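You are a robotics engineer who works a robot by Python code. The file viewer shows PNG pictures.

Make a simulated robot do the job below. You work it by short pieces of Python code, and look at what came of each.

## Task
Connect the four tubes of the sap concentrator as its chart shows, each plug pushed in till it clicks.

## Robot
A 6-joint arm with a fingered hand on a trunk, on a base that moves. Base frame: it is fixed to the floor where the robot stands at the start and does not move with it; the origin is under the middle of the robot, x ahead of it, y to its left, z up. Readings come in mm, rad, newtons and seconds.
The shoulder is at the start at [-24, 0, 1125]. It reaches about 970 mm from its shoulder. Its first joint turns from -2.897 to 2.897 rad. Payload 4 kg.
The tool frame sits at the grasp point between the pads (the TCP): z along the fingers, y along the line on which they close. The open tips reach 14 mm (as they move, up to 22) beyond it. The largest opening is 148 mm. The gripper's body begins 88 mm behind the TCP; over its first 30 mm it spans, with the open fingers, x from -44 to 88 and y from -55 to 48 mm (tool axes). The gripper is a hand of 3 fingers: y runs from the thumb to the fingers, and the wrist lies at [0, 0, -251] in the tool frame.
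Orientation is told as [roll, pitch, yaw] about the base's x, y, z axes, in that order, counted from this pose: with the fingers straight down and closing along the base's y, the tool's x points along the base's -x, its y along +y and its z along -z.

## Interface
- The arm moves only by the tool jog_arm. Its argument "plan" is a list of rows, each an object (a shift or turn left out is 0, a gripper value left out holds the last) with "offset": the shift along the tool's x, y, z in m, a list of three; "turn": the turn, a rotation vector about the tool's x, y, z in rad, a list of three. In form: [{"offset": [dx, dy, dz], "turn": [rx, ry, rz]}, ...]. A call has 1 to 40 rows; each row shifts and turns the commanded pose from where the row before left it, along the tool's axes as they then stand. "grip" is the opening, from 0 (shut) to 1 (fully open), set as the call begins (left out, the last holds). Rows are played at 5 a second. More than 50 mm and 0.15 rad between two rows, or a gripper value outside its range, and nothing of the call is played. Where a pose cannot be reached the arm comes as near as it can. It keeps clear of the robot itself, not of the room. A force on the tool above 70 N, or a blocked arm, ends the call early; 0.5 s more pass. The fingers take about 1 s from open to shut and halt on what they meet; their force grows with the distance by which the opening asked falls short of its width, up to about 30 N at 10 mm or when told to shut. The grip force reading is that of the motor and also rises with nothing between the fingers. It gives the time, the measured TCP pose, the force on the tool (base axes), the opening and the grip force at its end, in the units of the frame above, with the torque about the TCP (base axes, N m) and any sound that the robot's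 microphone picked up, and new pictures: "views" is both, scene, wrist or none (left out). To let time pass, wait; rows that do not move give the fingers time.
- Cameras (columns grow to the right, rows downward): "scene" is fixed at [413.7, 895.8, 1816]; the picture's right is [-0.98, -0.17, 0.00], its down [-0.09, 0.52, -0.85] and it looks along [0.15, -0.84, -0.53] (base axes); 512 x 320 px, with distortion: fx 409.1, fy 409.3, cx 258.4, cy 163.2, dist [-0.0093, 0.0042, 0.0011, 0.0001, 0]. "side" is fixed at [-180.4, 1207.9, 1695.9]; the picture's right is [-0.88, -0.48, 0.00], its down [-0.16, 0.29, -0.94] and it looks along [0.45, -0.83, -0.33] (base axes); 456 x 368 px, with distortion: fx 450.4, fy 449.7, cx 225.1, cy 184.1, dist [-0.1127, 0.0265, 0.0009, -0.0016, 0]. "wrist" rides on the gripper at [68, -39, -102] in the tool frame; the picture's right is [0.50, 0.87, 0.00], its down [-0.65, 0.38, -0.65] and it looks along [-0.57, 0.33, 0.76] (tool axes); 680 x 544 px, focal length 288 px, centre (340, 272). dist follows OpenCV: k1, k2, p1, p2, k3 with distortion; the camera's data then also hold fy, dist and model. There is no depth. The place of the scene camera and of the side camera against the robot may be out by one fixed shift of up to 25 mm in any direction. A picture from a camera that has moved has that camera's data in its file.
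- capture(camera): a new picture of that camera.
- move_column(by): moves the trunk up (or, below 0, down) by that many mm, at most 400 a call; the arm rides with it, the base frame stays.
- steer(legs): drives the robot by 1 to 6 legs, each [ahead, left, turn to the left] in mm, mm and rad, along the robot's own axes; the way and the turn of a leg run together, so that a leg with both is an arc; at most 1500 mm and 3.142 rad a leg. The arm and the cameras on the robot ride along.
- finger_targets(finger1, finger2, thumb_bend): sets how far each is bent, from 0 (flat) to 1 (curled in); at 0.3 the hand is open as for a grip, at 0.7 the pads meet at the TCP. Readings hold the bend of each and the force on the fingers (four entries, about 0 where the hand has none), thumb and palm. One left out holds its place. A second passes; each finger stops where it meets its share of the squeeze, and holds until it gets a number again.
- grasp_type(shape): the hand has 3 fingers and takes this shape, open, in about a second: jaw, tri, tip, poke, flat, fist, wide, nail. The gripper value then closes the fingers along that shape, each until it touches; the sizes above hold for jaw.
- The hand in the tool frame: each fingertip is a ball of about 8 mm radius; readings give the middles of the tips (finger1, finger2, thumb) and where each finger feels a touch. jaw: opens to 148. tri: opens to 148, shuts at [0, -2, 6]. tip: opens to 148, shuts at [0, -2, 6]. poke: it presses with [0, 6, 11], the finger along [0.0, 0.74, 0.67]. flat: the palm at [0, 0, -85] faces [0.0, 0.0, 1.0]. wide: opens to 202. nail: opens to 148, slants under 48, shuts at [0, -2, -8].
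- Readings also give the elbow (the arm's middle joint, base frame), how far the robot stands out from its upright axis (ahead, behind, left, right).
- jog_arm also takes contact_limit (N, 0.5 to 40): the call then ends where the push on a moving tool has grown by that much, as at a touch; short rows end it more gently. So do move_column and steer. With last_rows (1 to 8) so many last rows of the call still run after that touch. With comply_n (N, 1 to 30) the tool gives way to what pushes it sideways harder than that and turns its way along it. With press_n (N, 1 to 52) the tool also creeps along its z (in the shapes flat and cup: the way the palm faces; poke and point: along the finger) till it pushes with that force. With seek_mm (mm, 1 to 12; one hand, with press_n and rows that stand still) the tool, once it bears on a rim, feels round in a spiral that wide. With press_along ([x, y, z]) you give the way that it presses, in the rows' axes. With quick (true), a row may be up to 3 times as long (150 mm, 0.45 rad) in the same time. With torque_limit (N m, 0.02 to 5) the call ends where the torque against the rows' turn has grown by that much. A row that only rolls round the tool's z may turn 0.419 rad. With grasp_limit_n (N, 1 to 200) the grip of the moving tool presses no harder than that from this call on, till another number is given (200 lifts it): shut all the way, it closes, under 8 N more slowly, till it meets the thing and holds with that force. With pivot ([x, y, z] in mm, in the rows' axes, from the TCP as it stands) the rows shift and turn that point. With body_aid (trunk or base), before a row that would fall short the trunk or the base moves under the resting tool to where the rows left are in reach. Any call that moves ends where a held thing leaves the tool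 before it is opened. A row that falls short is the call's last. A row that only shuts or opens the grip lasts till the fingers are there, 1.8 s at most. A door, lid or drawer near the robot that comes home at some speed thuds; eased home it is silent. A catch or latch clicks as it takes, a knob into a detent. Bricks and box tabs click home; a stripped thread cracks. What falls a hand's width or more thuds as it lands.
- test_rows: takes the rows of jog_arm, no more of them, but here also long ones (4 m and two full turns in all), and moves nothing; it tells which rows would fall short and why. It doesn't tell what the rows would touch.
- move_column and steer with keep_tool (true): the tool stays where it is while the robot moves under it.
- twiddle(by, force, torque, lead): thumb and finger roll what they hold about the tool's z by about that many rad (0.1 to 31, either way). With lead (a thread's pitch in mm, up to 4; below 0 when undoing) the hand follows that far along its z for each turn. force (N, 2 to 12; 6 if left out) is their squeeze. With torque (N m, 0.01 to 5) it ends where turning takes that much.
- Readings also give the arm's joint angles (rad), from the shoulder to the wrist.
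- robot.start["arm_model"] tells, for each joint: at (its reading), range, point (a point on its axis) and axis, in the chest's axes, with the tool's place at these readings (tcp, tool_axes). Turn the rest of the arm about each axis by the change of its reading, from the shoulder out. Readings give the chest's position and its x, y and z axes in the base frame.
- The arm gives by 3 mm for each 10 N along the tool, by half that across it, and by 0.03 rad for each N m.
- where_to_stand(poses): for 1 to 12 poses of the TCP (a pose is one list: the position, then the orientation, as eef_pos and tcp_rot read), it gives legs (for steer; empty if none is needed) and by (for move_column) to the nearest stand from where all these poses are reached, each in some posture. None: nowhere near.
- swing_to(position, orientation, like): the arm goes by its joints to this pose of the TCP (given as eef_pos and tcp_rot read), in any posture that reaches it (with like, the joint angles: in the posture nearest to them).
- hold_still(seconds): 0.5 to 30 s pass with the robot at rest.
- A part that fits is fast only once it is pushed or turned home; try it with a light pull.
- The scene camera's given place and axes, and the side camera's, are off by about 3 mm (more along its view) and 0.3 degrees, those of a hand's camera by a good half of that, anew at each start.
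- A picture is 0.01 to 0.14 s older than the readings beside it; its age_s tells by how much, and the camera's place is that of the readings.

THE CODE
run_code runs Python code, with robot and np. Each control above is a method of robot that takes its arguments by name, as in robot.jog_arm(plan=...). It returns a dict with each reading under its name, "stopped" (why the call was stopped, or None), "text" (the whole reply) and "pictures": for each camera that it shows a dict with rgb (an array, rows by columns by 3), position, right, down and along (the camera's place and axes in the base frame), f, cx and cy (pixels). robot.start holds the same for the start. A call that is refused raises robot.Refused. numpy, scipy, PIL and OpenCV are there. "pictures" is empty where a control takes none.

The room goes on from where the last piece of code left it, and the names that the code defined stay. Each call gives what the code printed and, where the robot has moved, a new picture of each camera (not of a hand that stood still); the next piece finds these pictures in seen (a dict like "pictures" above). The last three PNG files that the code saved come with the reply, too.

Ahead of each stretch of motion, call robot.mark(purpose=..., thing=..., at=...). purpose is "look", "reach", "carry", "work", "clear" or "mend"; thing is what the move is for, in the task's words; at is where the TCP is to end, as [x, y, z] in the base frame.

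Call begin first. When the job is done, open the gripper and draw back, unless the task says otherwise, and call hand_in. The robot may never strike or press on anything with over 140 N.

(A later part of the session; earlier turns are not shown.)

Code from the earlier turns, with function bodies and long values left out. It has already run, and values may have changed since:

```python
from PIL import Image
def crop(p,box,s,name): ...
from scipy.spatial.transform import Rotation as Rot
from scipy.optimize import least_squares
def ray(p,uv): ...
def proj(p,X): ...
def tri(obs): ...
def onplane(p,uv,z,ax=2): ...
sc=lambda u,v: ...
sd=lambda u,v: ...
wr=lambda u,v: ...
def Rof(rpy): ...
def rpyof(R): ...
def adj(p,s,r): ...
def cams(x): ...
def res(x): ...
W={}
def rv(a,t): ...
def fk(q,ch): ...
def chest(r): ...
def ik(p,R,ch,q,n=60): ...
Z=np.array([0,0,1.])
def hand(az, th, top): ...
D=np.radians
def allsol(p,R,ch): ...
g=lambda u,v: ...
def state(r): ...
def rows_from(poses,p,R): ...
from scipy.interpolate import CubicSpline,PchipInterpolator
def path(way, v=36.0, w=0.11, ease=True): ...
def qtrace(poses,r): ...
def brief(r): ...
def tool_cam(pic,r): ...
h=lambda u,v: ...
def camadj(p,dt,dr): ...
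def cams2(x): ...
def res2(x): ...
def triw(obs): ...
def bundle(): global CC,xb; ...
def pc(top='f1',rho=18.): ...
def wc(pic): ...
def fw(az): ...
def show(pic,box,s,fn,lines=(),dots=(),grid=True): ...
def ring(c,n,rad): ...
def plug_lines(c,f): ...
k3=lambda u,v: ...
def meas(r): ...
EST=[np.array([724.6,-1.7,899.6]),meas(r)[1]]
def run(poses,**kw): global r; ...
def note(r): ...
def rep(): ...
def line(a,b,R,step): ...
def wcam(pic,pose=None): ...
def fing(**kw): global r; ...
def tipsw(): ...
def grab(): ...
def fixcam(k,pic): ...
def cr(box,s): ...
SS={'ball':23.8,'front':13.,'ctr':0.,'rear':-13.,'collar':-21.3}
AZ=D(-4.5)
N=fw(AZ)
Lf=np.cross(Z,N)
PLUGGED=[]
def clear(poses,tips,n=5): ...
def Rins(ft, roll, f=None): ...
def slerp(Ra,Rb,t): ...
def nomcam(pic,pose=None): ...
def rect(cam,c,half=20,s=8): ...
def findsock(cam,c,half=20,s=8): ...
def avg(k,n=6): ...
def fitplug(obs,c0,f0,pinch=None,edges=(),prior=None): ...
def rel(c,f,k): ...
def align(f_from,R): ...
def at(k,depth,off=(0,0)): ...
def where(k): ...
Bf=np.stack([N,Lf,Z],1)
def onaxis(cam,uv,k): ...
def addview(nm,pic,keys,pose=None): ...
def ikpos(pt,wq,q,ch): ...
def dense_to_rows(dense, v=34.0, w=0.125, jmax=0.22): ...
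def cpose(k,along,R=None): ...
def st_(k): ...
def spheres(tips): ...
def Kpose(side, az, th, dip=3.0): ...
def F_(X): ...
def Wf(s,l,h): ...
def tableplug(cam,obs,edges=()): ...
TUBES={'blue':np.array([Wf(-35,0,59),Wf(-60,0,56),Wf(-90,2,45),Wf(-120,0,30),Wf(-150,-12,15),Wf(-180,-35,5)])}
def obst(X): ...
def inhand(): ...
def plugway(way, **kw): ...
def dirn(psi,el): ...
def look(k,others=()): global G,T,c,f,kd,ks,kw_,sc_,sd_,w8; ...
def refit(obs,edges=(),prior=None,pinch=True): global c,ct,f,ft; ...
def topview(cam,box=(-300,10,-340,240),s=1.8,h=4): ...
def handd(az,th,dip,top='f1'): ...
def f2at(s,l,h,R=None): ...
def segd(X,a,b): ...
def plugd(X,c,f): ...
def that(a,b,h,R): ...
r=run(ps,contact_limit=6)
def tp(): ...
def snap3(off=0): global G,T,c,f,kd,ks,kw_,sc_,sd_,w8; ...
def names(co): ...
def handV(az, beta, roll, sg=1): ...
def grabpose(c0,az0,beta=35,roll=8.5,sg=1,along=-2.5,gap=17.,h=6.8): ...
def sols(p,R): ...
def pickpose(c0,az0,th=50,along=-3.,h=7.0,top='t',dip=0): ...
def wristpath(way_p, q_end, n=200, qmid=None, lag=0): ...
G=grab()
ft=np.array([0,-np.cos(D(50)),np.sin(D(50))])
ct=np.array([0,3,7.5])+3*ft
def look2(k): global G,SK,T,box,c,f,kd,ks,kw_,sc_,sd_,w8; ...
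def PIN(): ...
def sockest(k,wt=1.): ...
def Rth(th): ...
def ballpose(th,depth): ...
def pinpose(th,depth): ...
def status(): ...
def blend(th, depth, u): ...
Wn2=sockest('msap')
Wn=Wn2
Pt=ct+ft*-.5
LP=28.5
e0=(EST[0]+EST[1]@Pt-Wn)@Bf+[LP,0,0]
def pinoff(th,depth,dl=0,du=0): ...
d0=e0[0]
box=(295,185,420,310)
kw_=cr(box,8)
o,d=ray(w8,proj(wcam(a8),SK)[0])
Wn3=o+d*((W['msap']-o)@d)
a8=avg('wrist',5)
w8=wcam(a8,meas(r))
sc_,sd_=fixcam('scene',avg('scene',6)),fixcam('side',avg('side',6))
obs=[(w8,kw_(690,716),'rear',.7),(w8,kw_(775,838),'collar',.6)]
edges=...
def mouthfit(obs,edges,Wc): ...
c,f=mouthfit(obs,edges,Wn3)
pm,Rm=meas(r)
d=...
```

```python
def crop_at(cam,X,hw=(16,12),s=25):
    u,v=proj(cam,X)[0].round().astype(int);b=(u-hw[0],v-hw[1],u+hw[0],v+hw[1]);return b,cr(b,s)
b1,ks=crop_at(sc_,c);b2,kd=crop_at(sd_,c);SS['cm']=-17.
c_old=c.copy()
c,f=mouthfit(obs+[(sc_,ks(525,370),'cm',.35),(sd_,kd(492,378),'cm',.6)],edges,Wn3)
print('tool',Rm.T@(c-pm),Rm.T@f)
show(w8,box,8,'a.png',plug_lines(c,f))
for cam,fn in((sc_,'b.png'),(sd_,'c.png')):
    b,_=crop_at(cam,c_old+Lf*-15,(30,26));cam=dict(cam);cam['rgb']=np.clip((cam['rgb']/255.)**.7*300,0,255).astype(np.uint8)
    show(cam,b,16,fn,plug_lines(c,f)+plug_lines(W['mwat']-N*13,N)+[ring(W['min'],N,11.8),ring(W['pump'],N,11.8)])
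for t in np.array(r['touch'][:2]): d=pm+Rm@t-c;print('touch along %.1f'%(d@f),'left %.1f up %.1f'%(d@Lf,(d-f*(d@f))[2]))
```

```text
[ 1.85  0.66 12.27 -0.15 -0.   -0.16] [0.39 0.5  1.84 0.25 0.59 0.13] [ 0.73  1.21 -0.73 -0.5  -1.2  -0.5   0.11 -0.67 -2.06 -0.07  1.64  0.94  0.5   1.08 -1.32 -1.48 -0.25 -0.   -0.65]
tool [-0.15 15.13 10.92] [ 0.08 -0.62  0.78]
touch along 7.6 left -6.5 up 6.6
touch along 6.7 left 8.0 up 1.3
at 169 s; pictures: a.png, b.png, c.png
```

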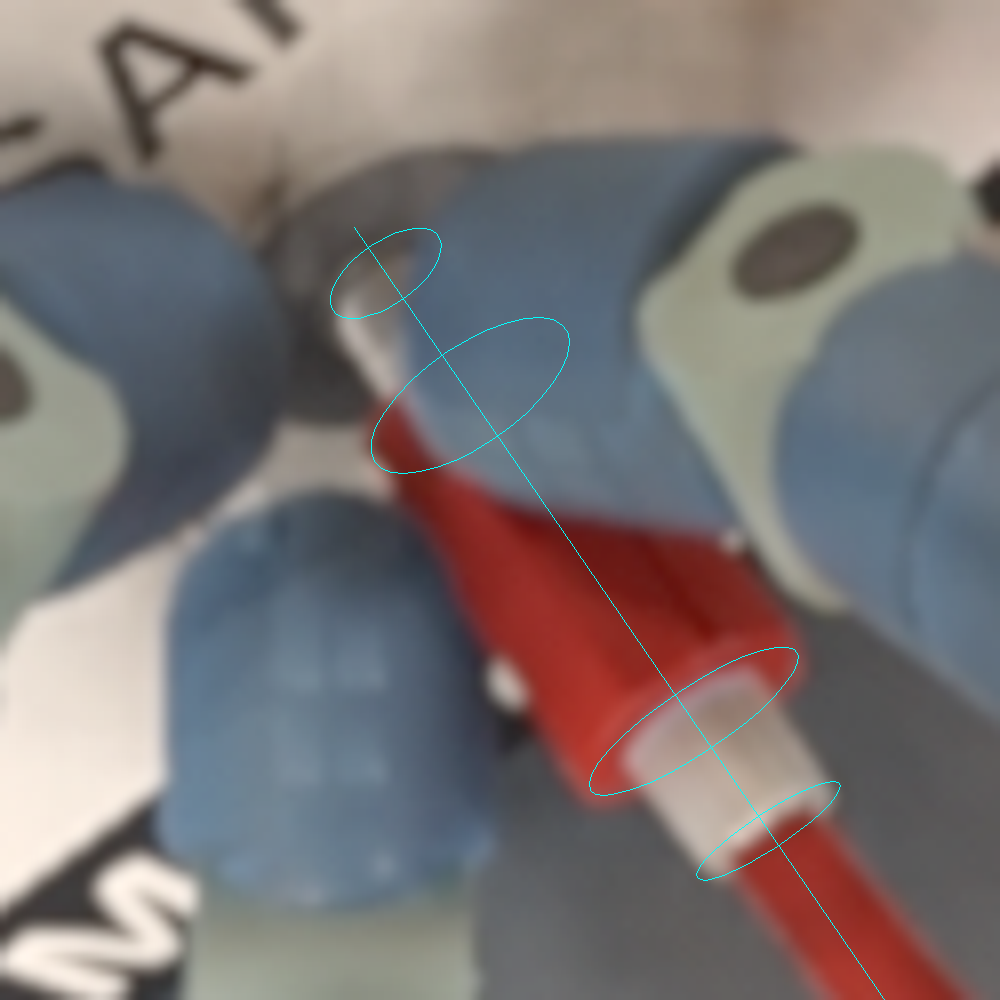

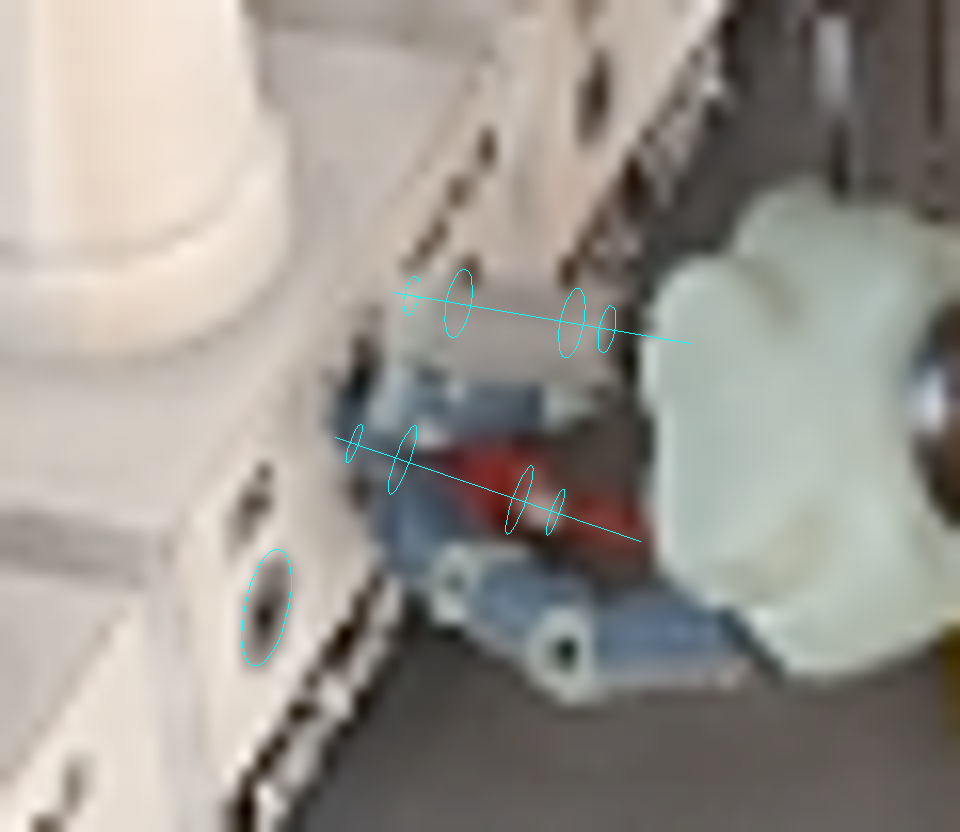

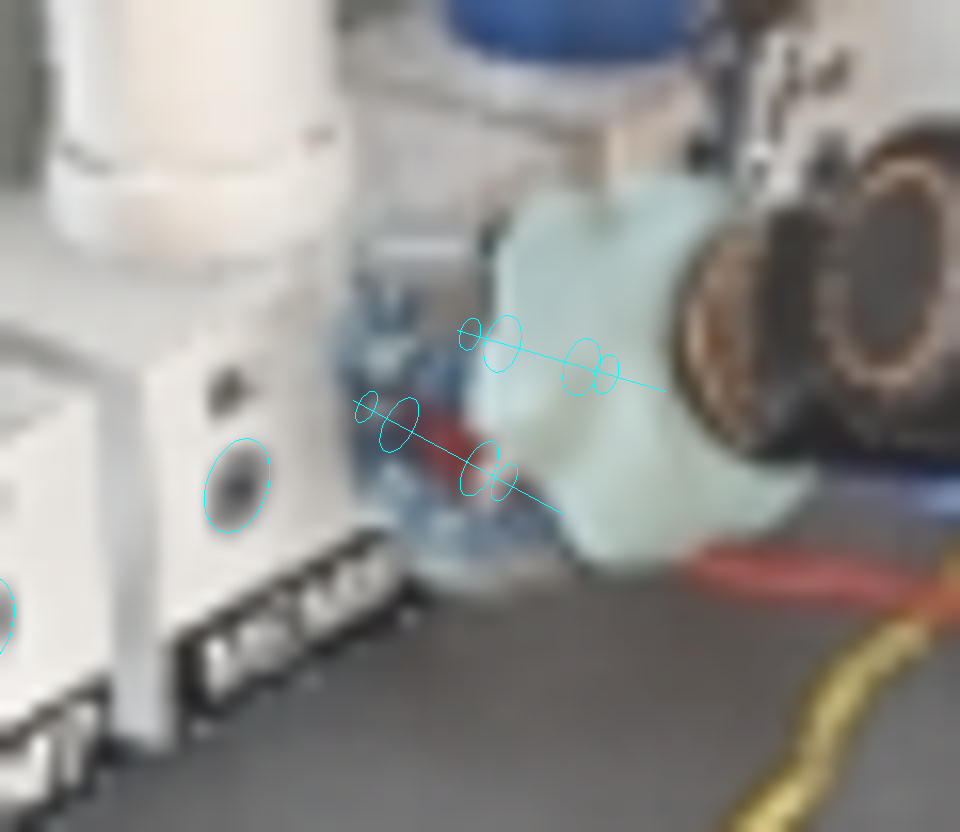

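```python
Wn=Wn3.copy()
def Rr(th,roll,tw=0): return Rins(np.array([0,-np.cos(D(th)),np.sin(D(th))]),D(roll))@rv(Z,D(tw))
def cp(R,along,off=(0,0)): return Wn+N*along+Lf*off[0]+Z*off[1]-R@[0,0,6]
TO=np.array([[20,11.5,6],[-20,11.5,6],[0,-23,6.]]);TC=np.array([[11,6.4,5],[-11,6.4,5],[0,-12.7,5.]])
pm,Rm=meas(r);print([F_(t)-F_(Wn) for t in tipsw()])
for th in (72,76,80):
  for roll,tw in ((-25,0),(-35,0),(-45,0),(0,-30),(0,-45)):
    R_=Rr(th,roll,tw);print(th,roll,tw,sols(cp(R_,-28),R_),clear([(cp(R_,-28),R_)],TO,3),clear([(cp(R_,-17),R_)],TC,2))
```

```text
[array([-20.76,  -7.44,   9.94]), array([-19.17,  13.34,   2.47]), array([-12.9 ,  11.01,  20.64])]
72 -25 0 [[-2.53, 0.99, -0.71], [0.61, -0.99, 2.43]] [('plug mwat', (-0.1, 'f1dip')), ('tube blue', (0.3, 'f1mid')), ('box', (11.0, 'thtip'))] [('plug mwat', (0.5, 'f1mid')), ('tube blue', (1.2, 'f1pip'))]
72 -35 0 [[-2.46, 1.03, -0.91], [0.68, -1.03, 2.23]] [('plug mwat', (2.4, 'f1dip')), ('tube blue', (6.5, 'f1mid')), ('box', (11.0, 'thtip'))] [('box', (4.1, 'thtip')), ('plug mwat', (4.5, 'f1mid'))]
72 -45 0 [[-2.41, 1.09, -1.1], [0.73, -1.09, 2.04]] [('plug mwat', (6.6, 'f1dip')), ('table', (7.4, 'f2pip')), ('box', (11.0, 'thtip'))] [('box', (4.1, 'thtip')), ('plug mwat', (9.6, 'f1mid'))]
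72 0 -30 [[-2.76, 0.93, -0.69], [0.39, -0.93, 2.45]] [('plug mwat', (-2.5, 'f1mid')), ('tube blue', (0.2, 'f1mid')), ('box', (12.0, 'thtip'))] [('plug mwat', (-2.5, 'f1mid')), ('tube blue', (2.8, 'f1pip'))]
72 0 -45 [[-2.75, 0.93, -0.95], [0.39, -0.93, 2.19]] [('plug mwat', (3.6, 'f1dip')), ('tube blue', (8.4, 'f1dip')), ('table', (13.0, 'f2pip'))] [('box', (5.3, 'thtip')), ('plug mwat', (5.5, 'f1mid'))]
76 -25 0 [[-2.6, 1.07, -0.65], [0.54, -1.07, 2.49]] [('tube blue', (-2.1, 'f1mid')), ('plug mwat', (-0.9, 'f1dip')), ('box', (12.5, 'thtip'))] [('tube blue', (-2.3, 'f1pip')), ('plug mwat', (-1.4, 'f1mid'))]
76 -35 0 [[-2.55, 1.11, -0.85], [0.59, -1.11, 2.29]] [('plug mwat', (1.2, 'f1dip')), ('tube blue', (4.0, 'f1mid')), ('table', (9.4, 'f2pip'))] [('plug mwat', (2.1, 'f1mid')), ('box', (5.0, 'thtip'))]
76 -45 0 [[-2.51, 1.14, -1.04], [0.63, -1.14, 2.11]] [('table', (4.9, 'f2pip')), ('plug mwat', (5.2, 'f1dip')), ('tube blue', (10.4, 'f1dip'))] [('box', (5.0, 'thtip')), ('plug mwat', (7.2, 'f1mid'))]
76 0 -30 [[-2.77, 1.04, -0.67], [0.37, -1.04, 2.47]] [('plug mwat', (-3.4, 'f1mid')), ('tube blue', (-1.6, 'f1mid')), ('box', (13.3, 'thtip'))] [('plug mwat', (-3.7, 'f1mid')), ('tube blue', (-0.0, 'f1pip'))]
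76 0 -45 [[-2.77, 1.04, -0.93], [0.37, -1.04, 2.21]] [('plug mwat', (3.0, 'f1dip')), ('tube blue', (7.9, 'f1dip')), ('table', (9.0, 'f2pip'))] [('plug mwat', (4.0, 'f1mid')), ('box', (5.9, 'thtip'))]
80 -25 0 [[-2.67, 1.16, -0.61], [0.47, -1.16, 2.53]] [('tube blue', (-4.2, 'f1mid')), ('plug mwat', (-1.6, 'f1dip')), ('table', (12.1, 'f2pip'))] [('tube blue', (-5.9, 'f1pip')), ('plug mwat', (-3.0, 'f1mid'))]
80 -35 0 [[-2.63, 1.18, -0.8], [0.51, -1.18, 2.34]] [('plug mwat', (0.0, 'f1dip')), ('tube blue', (1.6, 'f1mid')), ('table', (6.6, 'f2pip'))] [('plug mwat', (-0.2, 'f1mid')), ('tube blue', (1.6, 'f1pip'))]
80 -45 0 [[-2.6, 1.2, -0.98], [0.54, -1.2, 2.16]] [('table', (2.5, 'f2pip')), ('plug mwat', (3.9, 'f1dip')), ('tube blue', (8.6, 'f1mid'))] [('plug mwat', (4.7, 'f1mid')), ('box', (5.9, 'thtip'))]
80 0 -30 [[-2.79, 1.13, -0.65], [0.35, -1.13, 2.49]] [('plug mwat', (-4.0, 'f1mid')), ('tube blue', (-3.3, 'f1mid')), ('table', (10.6, 'f2pip'))] [('plug mwat', (-4.8, 'f1mid')), ('tube blue', (-2.9, 'f1pip'))]
80 0 -45 [[-2.79, 1.13, -0.91], [0.35, -1.13, 2.23]] [('plug mwat', (2.4, 'f1dip')), ('table', (5.3, 'f2pip')), ('tube blue', (7.4, 'f1mid'))] [('plug mwat', (2.4, 'f1mid')), ('box', (6.5, 'thtip'))]
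at 169 s; pictures: none, as the robot has not moved
```

```python
robot.mark(purpose='work',thing='red tube plug (new grip along its axis to push it home)',at=[float(x) for x in cp(Rr(76,-42),-28)])
fing(finger1=.625,finger2=.625);status()
a8=avg('wrist',2);a8['rgb']=np.clip((a8['rgb']/255.)**.7*300,0,255).astype(np.uint8);w8=wcam(a8,meas(r));show(w8,box,8,'a.png',plug_lines(c,f)+[ring(Wn,N,11.8)])
```

```text
pinch: depth 11.9 left 0.9 up 2.5 F [-1.13  0.31 -0.6 ] M [-0.02  0.03  0.  ] [0.0, 0.0, 0.1, 0.1, 1.6, 0.0] [[19.0, 8.2, 5.5], [-19.6, 9.4, 7.1], [0.0, -13.5, 6.1]] ['mean force: [-2.11, 0.14, 0.47]', 'touch: [-, -, [2.0, -14.1, 14.8]]']
wrist 5.945832432237601
at 170 s; pictures: scene, wrist, side, a.png
```

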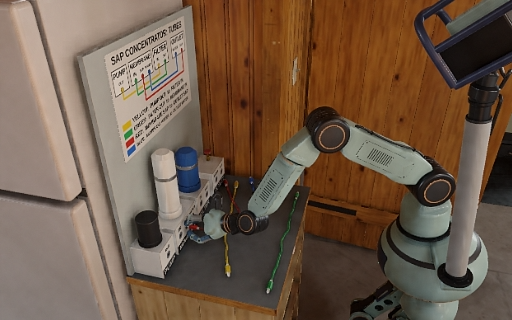

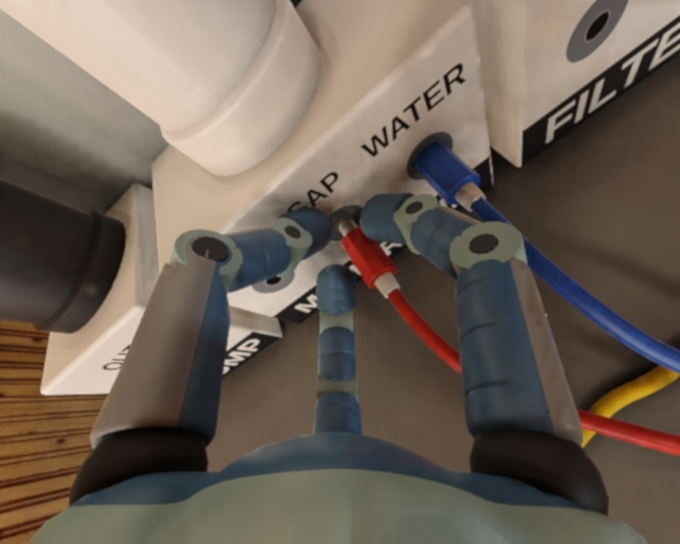

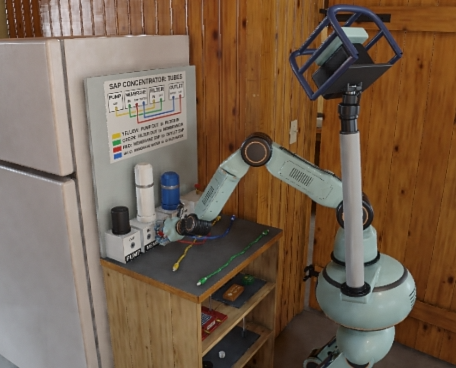

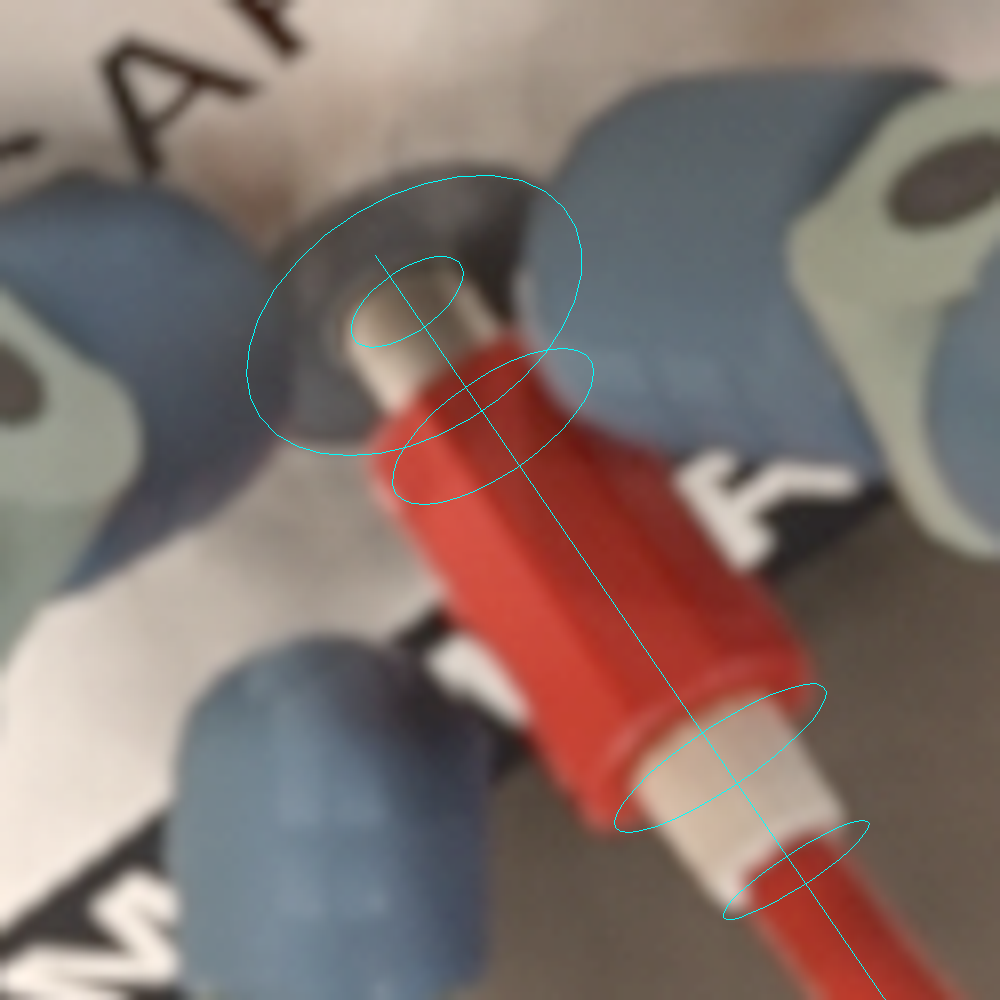

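```python
Rc_=Rr(76,-42);pc_=cp(Rc_,-27.5,(0,-2.5))
pa,Ra=EST;Rm_=Rot.from_matrix(np.array([Ra,Rc_])).mean([.7,.3]).as_matrix()
poses=[(pa-N*5,Ra)]+path([(pa-N*5,Ra),(pa-N*8.5-Z*3-Lf*1,Rm_),(pc_,Rc_)],v=6,w=.07,ease=False)
def plugclear(poses,tips,c,f):
    o=[]
    for p_,R_ in poses:
        m=99
        for nm,cc,rad in spheres(tips):
            X=p_+R_@cc-c;t=np.clip(X@f,-21,13);m=min(m,np.linalg.norm(X-f*t)-7.7-(7.5 if 'tip' in nm else rad))
        o.append(round(m,1))
    return o
print(plugclear(poses,TO,c,f),clear(poses[1:],TO,4))
run(poses+[poses[-1]],grip=.22);status();tp()
a8=avg('wrist',2);a8['rgb']=np.clip((a8['rgb']/255.)**.7*300,0,255).astype(np.uint8);w8=wcam(a8);box=(270,170,420,320);show(w8,box,6,'a.png',plug_lines(c,f)+[ring(Wn,N,11.8)],dots=list(tipsw()))
```

```text
[np.float64(4.8), np.float64(3.8), np.float64(3.0), np.float64(2.5), np.float64(2.4), np.float64(2.6), np.float64(3.4)] [('plug mwat', (2.6, 'f1dip')), ('table', (3.6, 'f2pip')), ('box', (5.0, 'thtip')), ('tube blue', (6.7, 'f1mid'))]
pinch: depth 4.2 left -7.2 up -6.9 F [0.17 0.41 0.1 ] M [0.02 0.02 0.  ] [0.0, 0.1, 0.1, 0.0, 0.0, 0.0] [[20.9, 12.3, 5.7], [-20.7, 11.2, 6.5], [0.0, -23.9, 5.7]] []
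[[-27.9, 25.7, 63.0], [-26.7, 57.4, 36.1], [-19.1, 64.6, 75.5]] [0.2, 0.4, 0.1] [0.61, 0.61, 0.61] [0.0, 0.1, 0.1, 0.0, 0.0, 0.0] [[20.9, 12.3, 5.7], [-20.7, 11.2, 6.5], [0.0, -23.9, 5.7]] []
wrist 5.157771950692042
at 172 s; pictures: scene, wrist, side, a.png
```

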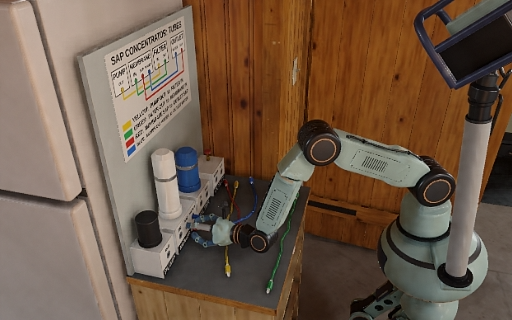

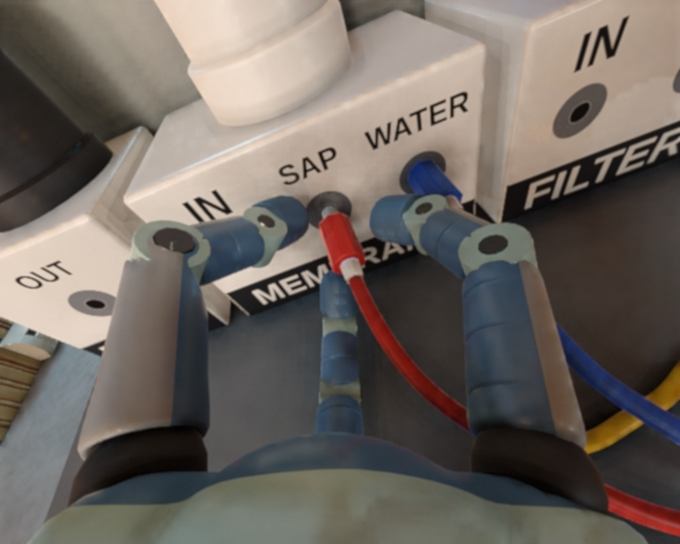

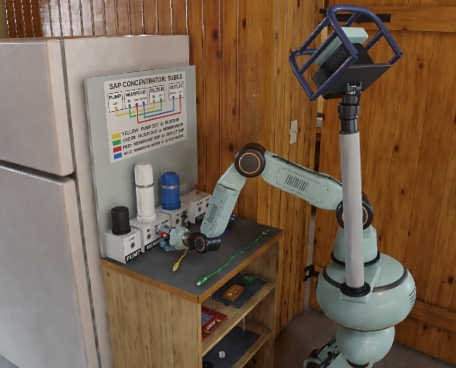

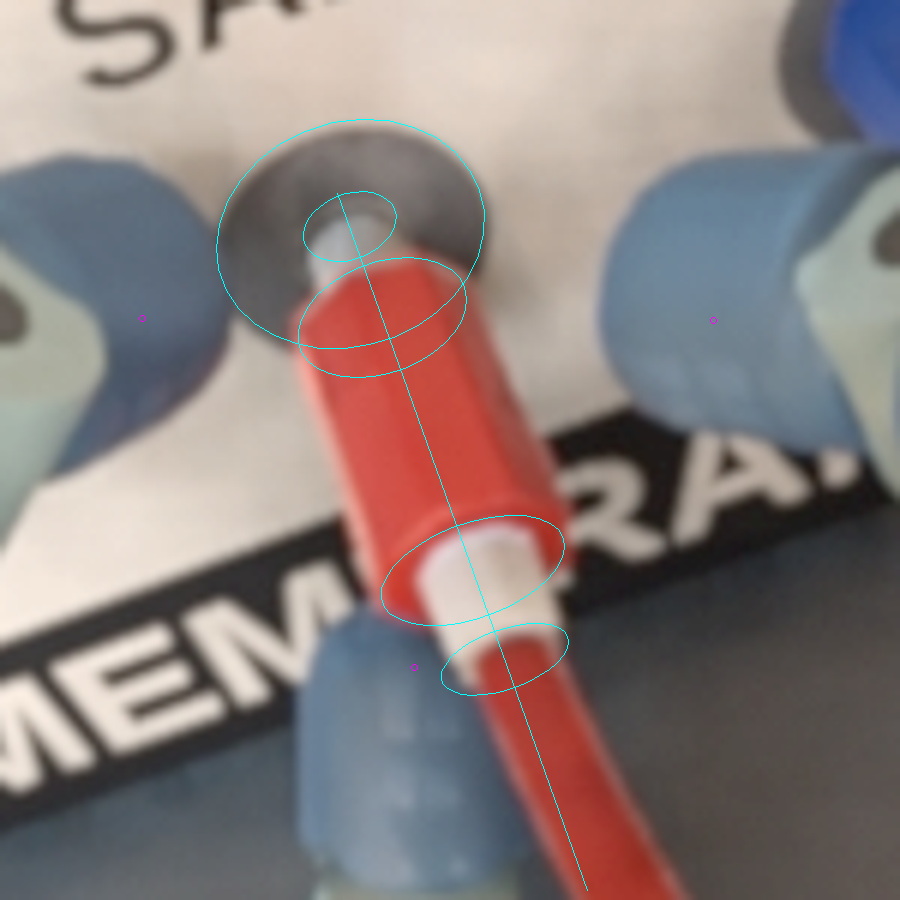

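```python
p1=cp(Rc_,-27,(0,0.3))
run([(pc_,Rc_),(pc_,Rc_),((pc_+p1)/2,Rc_),(p1,Rc_),(p1,Rc_)],grip=0,grasp_limit_n=200);EST[:]=[p1,Rc_]
def stc():
    pm,Rm=meas(r);print('tips at',((pm+Rm@[0,0,6]-Wn)@Bf).round(1),'F',np.array(r['wrist_force'])@Bf,r['finger forces'],r['fingertips'],note(r))
def wshow(lines=()):
    global w8,box
    a8=avg('wrist',2);a8['rgb']=np.clip((a8['rgb']/255.)**.7*300,0,255).astype(np.uint8);w8=wcam(a8,meas(r));box=(270,170,420,320);show(w8,box,6,'a.png',list(lines)+[ring(Wn,N,11.8)])
stc();wshow(plug_lines(Wn-N*22,N))
```

```text
tips at [-25.3   1.7   0.5] F [ 0.12 -0.29  0.2 ] [26.4, 26.1, 0.0, 0.1, 25.3, 0.0] [[12.0, 6.1, 5.9], [-11.4, 5.2, 5.3], [-0.2, -10.3, 4.5]] ['touch: [[7.5, 4.7, 4.9], [-8.0, 5.2, 4.6], [0.5, -6.6, 5.7]]']
wrist 8.308680255190312
at 174 s; pictures: scene, wrist, side, a.png
```

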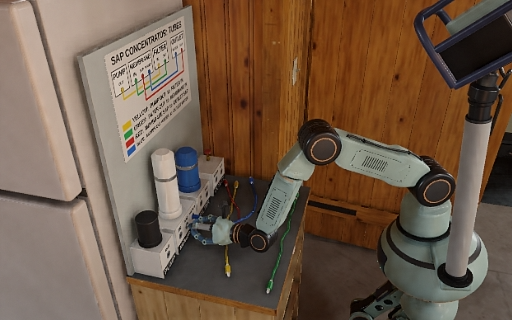

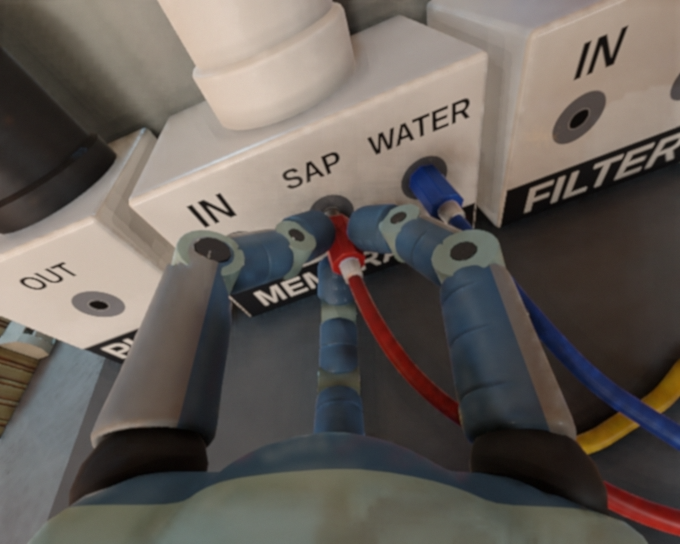

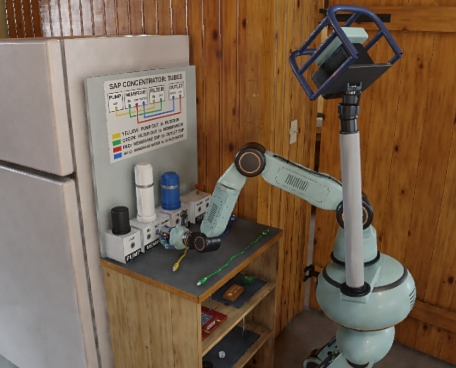

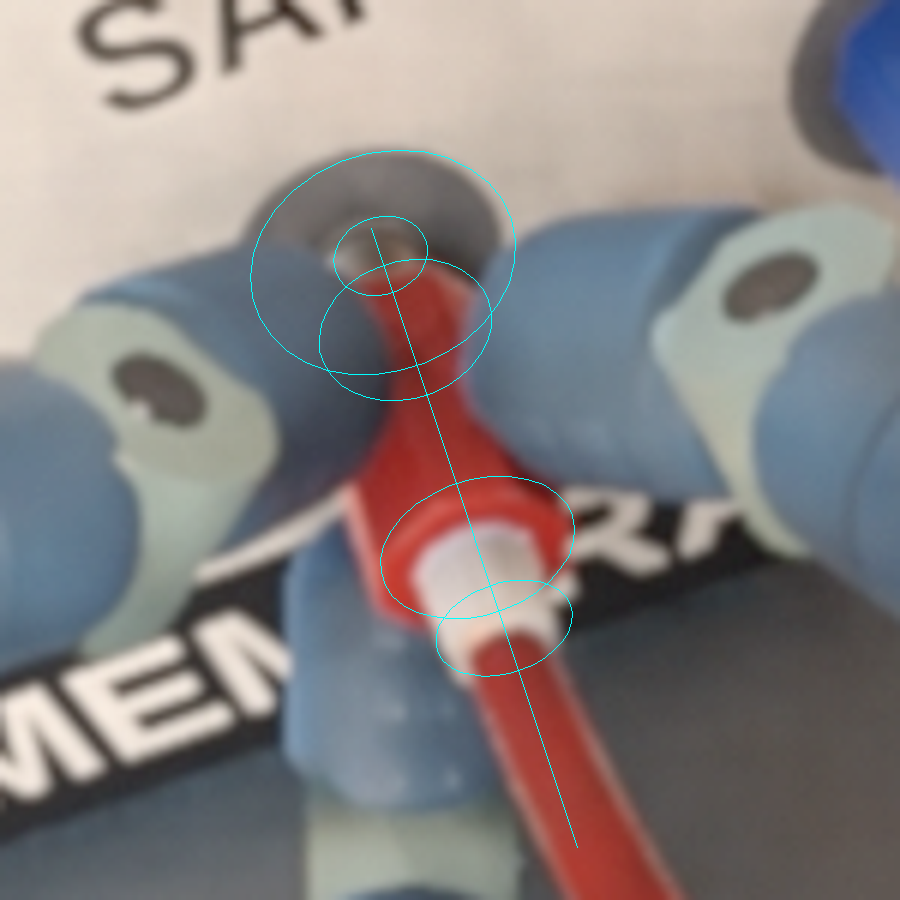

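```python
robot.mark(purpose='work',thing='red tube plug into MEMBRANE SAP',at=[float(x) for x in p1+N*10])
rows=[(p1+N*d+Z*.4,Rc_) for d in (1.5,3.5,5.5,7.5,9.5,11.5,13,14.5,15.5)]
run(rows,contact_limit=22);stc();wshow(plug_lines(Wn-N*13,N));print(F_(EST[0])-F_(p1))
```

```text
tips at [-15.    0.8   1.1] F [-10.51  -0.33  -0.3 ] [30.4, 30.6, 0.0, 0.1, 24.9, 0.0] [[12.3, 7.0, 6.2], [-12.0, 6.9, 6.0], [-0.2, -10.3, 4.5]] ['touch: [[7.1, 6.1, 5.4], [-7.9, 6.1, 5.2], [-0.3, -4.8, 4.6]]', 'heard: snap']
wrist 3.7211964749134947
[15.5  0.   0.4]
at 176 s; pictures: scene, wrist, side, a.png
```

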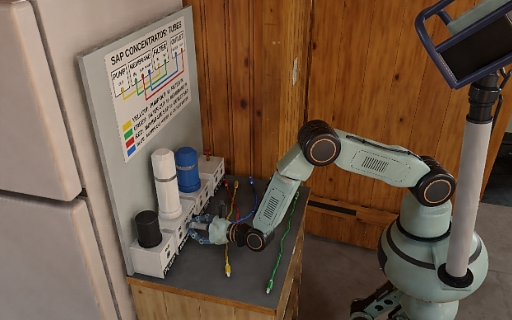

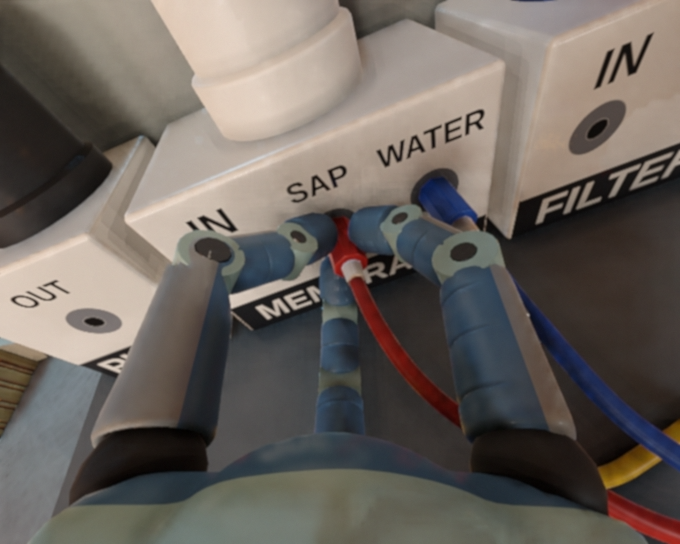

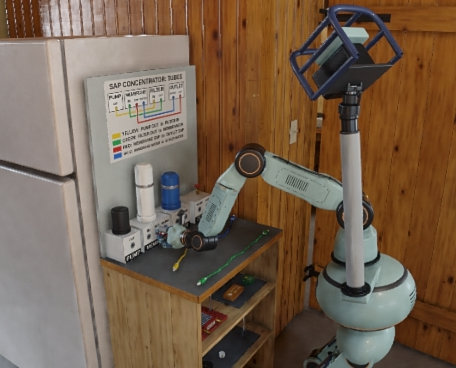

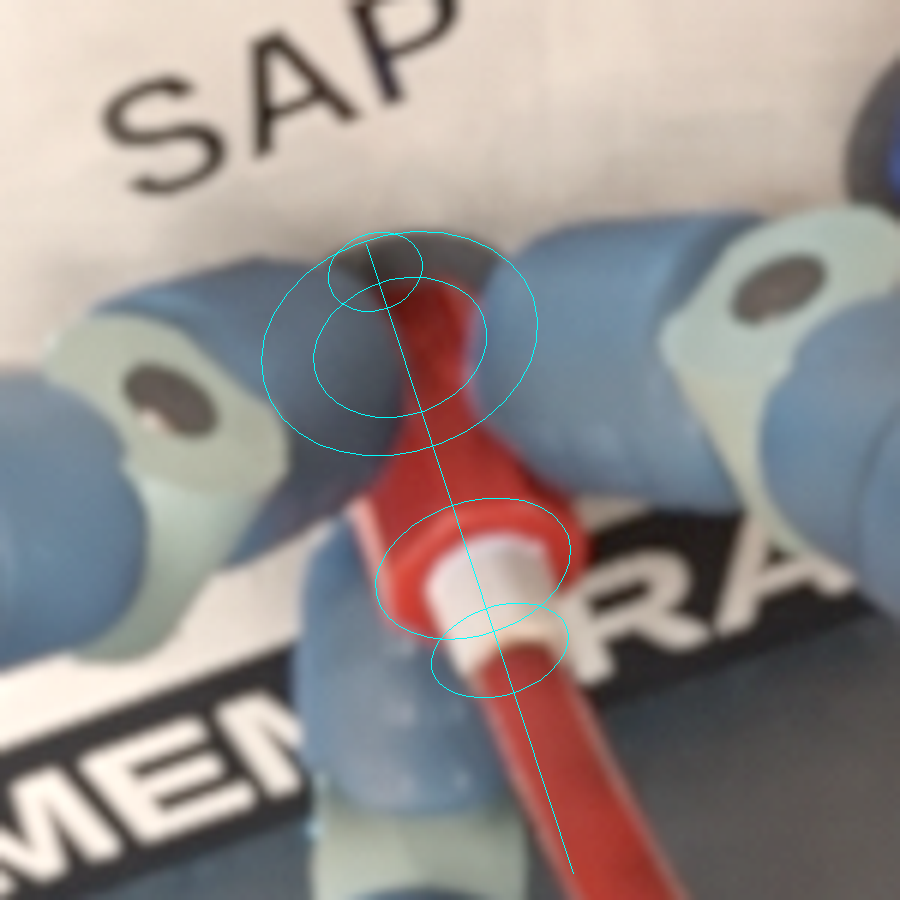

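```python
run([(p1+N*d+Z*.4,Rc_) for d in (13,10,8,7.5,7.5)]);stc();EST[:]=[p1+N*7.5+Z*.4,Rc_]
PLUGGED.append('msap')
sc_,sd_=fixcam('scene',avg('scene',4)),fixcam('side',avg('side',4))
Image.fromarray(topview(sc_,(-380,10,-380,240),1.6)).save('b.png');Image.fromarray(topview(sd_,(-380,10,-380,240),1.6)).save('c.png')
```

```text
tips at [-15.8   0.4   2.6] F [ 7.46  0.79 -0.8 ] [29.0, 29.8, 0.0, 0.1, 24.2, 0.1] [[12.3, 7.0, 6.2], [-12.0, 6.9, 6.0], [-0.2, -10.3, 4.5]] ['touch: [[6.6, 5.2, 4.9], [-7.0, 5.1, 4.4], [-0.3, -6.2, 6.8]]']
scene 0.798828125
side 0.8132687356979404
at 177 s; pictures: scene, wrist, side, b.png, c.png
```

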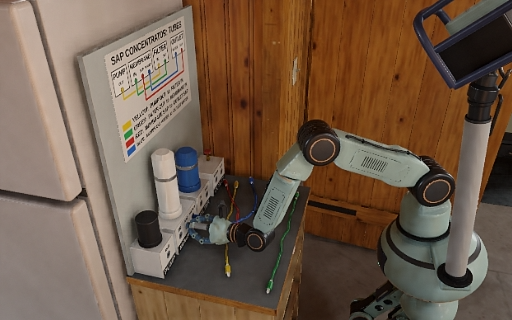

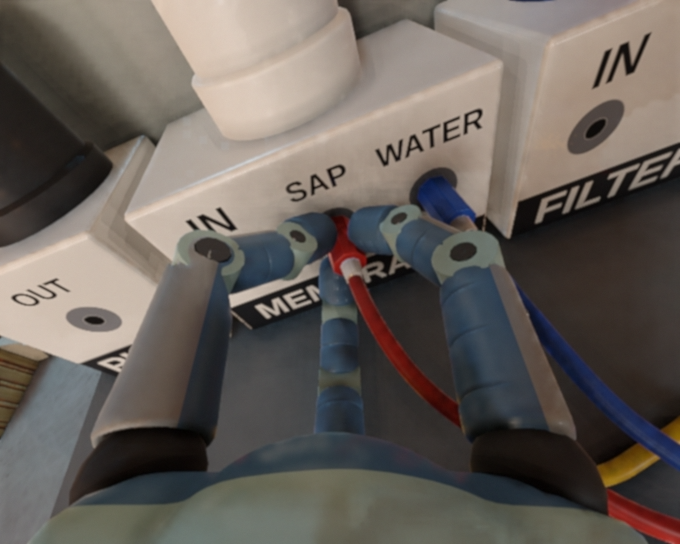

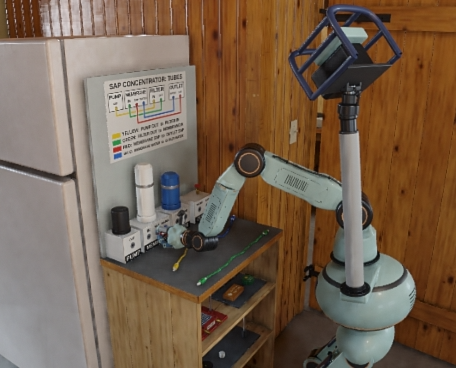

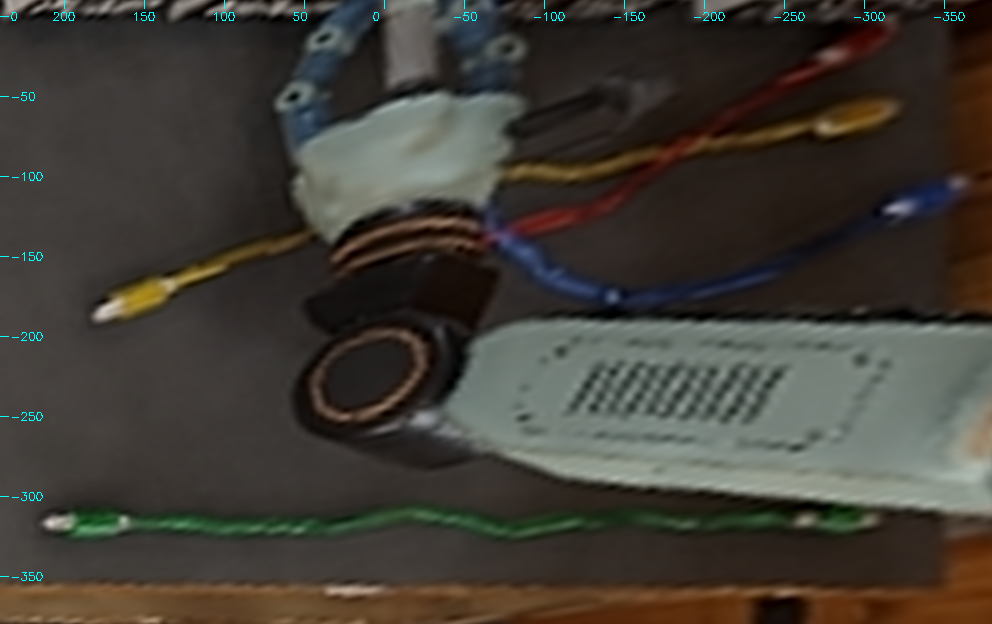

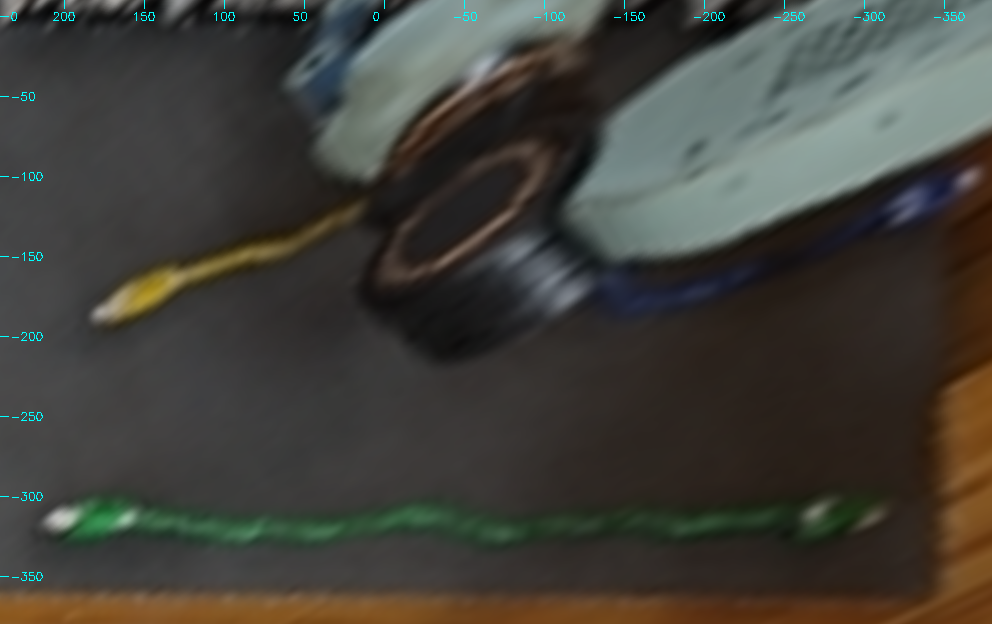

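```python
print({k:np.array([F_(x) for x in v]).round(0).tolist() for k,v in TUBES.items()})
def tube(pts):
    P_=np.array([Wf(*p) for p in pts]);d=np.r_[0,np.cumsum(np.linalg.norm(np.diff(P_,axis=0),axis=1))];return PchipInterpolator(d,P_)(np.linspace(0,d[-1],25))
w0=wcam(G['wrist']) 
a8=avg('wrist',2);w0=wcam(a8,meas(r))
TUBES['red']=tube([(-34,50,59),(-70,46,54),(-105,28,38),(-128,-10,18),(-137,-60,6),(-120,-140,4),(-80,-200,10),(-25,-280,6)])
show(w0,(0,0,680,544),1.5,'a.png',[TUBES['red'][:12],TUBES['blue']])
show(sc_,(170,160,310,290),7,'b.png',[TUBES['red'],TUBES['blue']])
```

```text
{'blue': [[-35.0, 0.0, 59.0], [-60.0, -0.0, 56.0], [-90.0, -3.0, 47.0], [-120.0, -15.0, 35.0], [-150.0, -45.0, 20.0], [-175.0, -110.0, 5.0]]}
wrist 4.186576376874279
at 177 s; pictures: a.png, b.png
```

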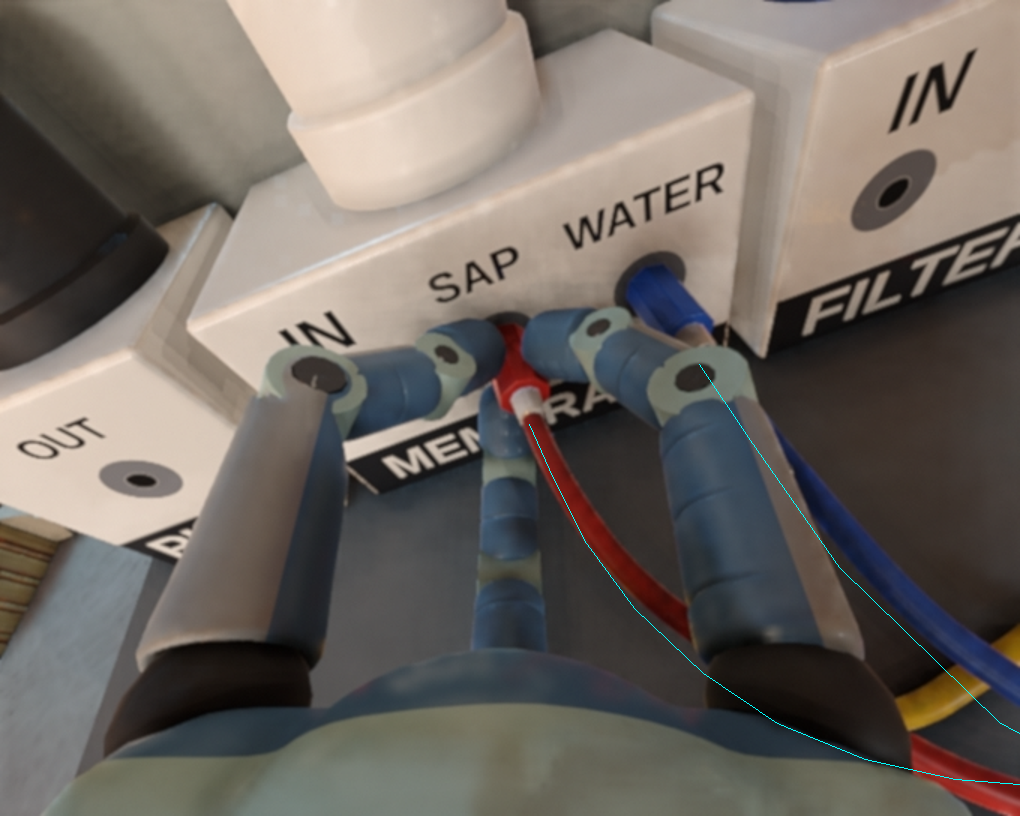

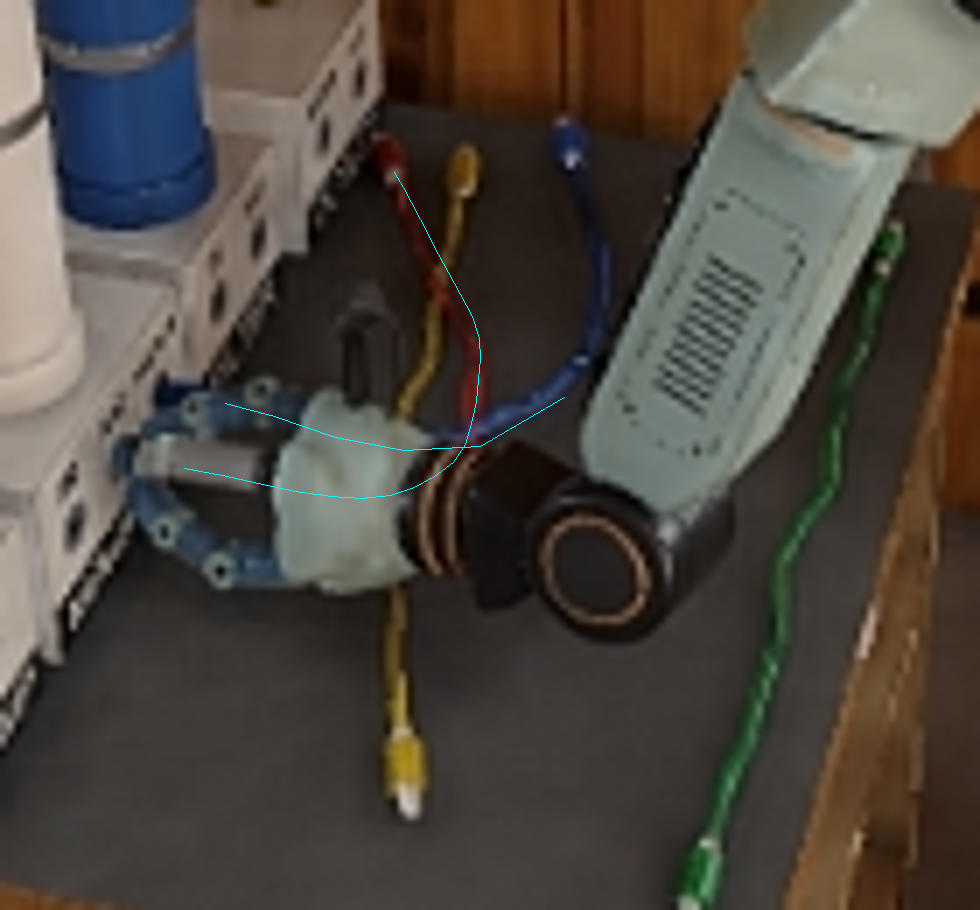

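```python
TUBES['red']=tube([(-34,50,59),(-68,44,55),(-100,24,42),(-122,-12,22),(-134,-60,6),(-118,-140,4),(-78,-200,10),(-25,-280,6)])
c0=Wf(-177,153,7.4);az0=AZ+D(114)
pg,Rg=pickpose(c0,az0,th=55,h=4.5,along=-4);ph=pg+Z*24-fw(az0)*4
ch=state(r)[3];qe=[q for q in allsol(ph,Rg,ch) if q[2]>0 and q[4]>0][0];print(qe,clear([(pg,Rg)],TO,5))
pa=EST[0];qa=ik(EST[0],EST[1],ch,state(r)[2])[0];print(F_(pa),qa)
dn=wristpath(([pa,pa-N*14+Lf*2+Z*2,Wf(-58,64,73),Wf(-105,100,92),Wf(-155,138,76),ph],[0,.1,.22,.48,.78,1]),qe[3:],qmid=[(.1,qa[3:]+[0,.04,.05]),(.25,[.7,-.75,2.15]),(.5,[.75,0,1.75])])
poses=dense_to_rows(dn,v=24,w=.13,jmax=.2);print(len(poses))
for p_,R_ in poses: print(F_(p_).round(0),clear([(p_,R_)],TO,3))
```

```text
[-0.02  1.02  1.14  0.91  1.39  0.81] [('table', (-4.3, 'f1tip')), ('tube red', (23.5, 'palm')), ('tube blue', (39.4, 'neck')), ('plug msap', (44.9, 'f1palm')), ('plug mwat', (48.9, 'neck2'))]
[-24.43  50.42  61.88] [-0.31  0.93  1.73  0.62 -1.11  2.15]
20
[-32.  51.  63.] [('plug msap', (3.9, 'f2tip')), ('plug mwat', (4.4, 'f1dip')), ('tube red', (8.5, 'f2tip'))]
[-46.  56.  67.] [('plug msap', (3.2, 'f2tip')), ('tube red', (7.0, 'f1tip')), ('plug mwat', (12.9, 'f1dip'))]
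[-57.  63.  72.] [('plug msap', (1.9, 'f1tip')), ('tube red', (4.8, 'f1tip')), ('plug mwat', (25.4, 'f1dip'))]
[-68.  71.  78.] [('plug msap', (8.6, 'f1tip')), ('tube red', (8.8, 'f1tip')), ('tube blue', (37.2, 'f1dip'))]
[-79.  79.  84.] [('tube red', (17.4, 'f1tip')), ('plug msap', (18.9, 'f1tip')), ('tube blue', (48.5, 'f1dip'))]
[-88.  87.  88.] [('tube red', (26.4, 'f1tip')), ('plug msap', (28.9, 'f1tip')), ('tube blue', (58.3, 'f1dip'))]
[-97.  94.  91.] [('tube red', (35.0, 'f1tip')), ('plug msap', (38.2, 'f1tip')), ('table', (63.0, 'f2tip'))]
[-105.  100.   92.] [('tube red', (42.9, 'f1tip')), ('plug msap', (46.9, 'f1tip')), ('table', (65.2, 'f2tip'))]
[-115.  108.   91.] [('tube red', (50.9, 'f1dip')), ('plug msap', (56.1, 'f1tip')), ('table', (65.7, 'f2tip'))]
[-124.  115.   89.] [('tube red', (56.3, 'f1dip')), ('plug msap', (63.1, 'f1dip')), ('table', (65.1, 'f2tip'))]
[-133.  123.   87.] [('tube red', (60.4, 'f1mid')), ('table', (63.6, 'f2tip')), ('plug msap', (68.1, 'f1mid'))]
[-141.  129.   84.] [('tube red', (60.5, 'f1pip')), ('table', (61.5, 'f2tip')), ('plug msap', (67.9, 'f1pip'))]
[-149.  134.   80.] [('table', (58.8, 'f2tip')), ('tube red', (59.7, 'f1pip')), ('plug msap', (67.0, 'f1pip'))]
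[-155.  138.   76.] [('table', (55.6, 'f2tip')), ('tube red', (59.1, 'f1pip')), ('plug msap', (66.2, 'f1pip'))]
[-160.  140.   72.] [('table', (50.3, 'f1tip')), ('tube red', (58.9, 'f1pip')), ('plug msap', (65.8, 'f1pip'))]
[-164.  142.   65.] [('table', (43.4, 'f1tip')), ('tube red', (60.2, 'f1pip')), ('plug msap', (67.0, 'f1pip'))]
[-168.  144.   58.] [('table', (35.7, 'f1tip')), ('tube red', (57.1, 'f1root')), ('plug msap', (65.5, 'f1prox'))]
[-171.  145.   50.] [('table', (27.9, 'f1tip')), ('tube red', (47.3, 'f1palm')), ('plug msap', (57.5, 'f1palm'))]
[-173.  145.   44.] [('table', (22.3, 'f1tip')), ('tube red', (39.0, 'f1palm')), ('plug msap', (50.3, 'f1palm'))]
[-173.  145.   42.] [('table', (19.7, 'f1tip')), ('tube red', (35.4, 'f1palm')), ('plug msap', (47.2, 'f1palm'))]
at 177 s; pictures: none, as the robot has not moved
```

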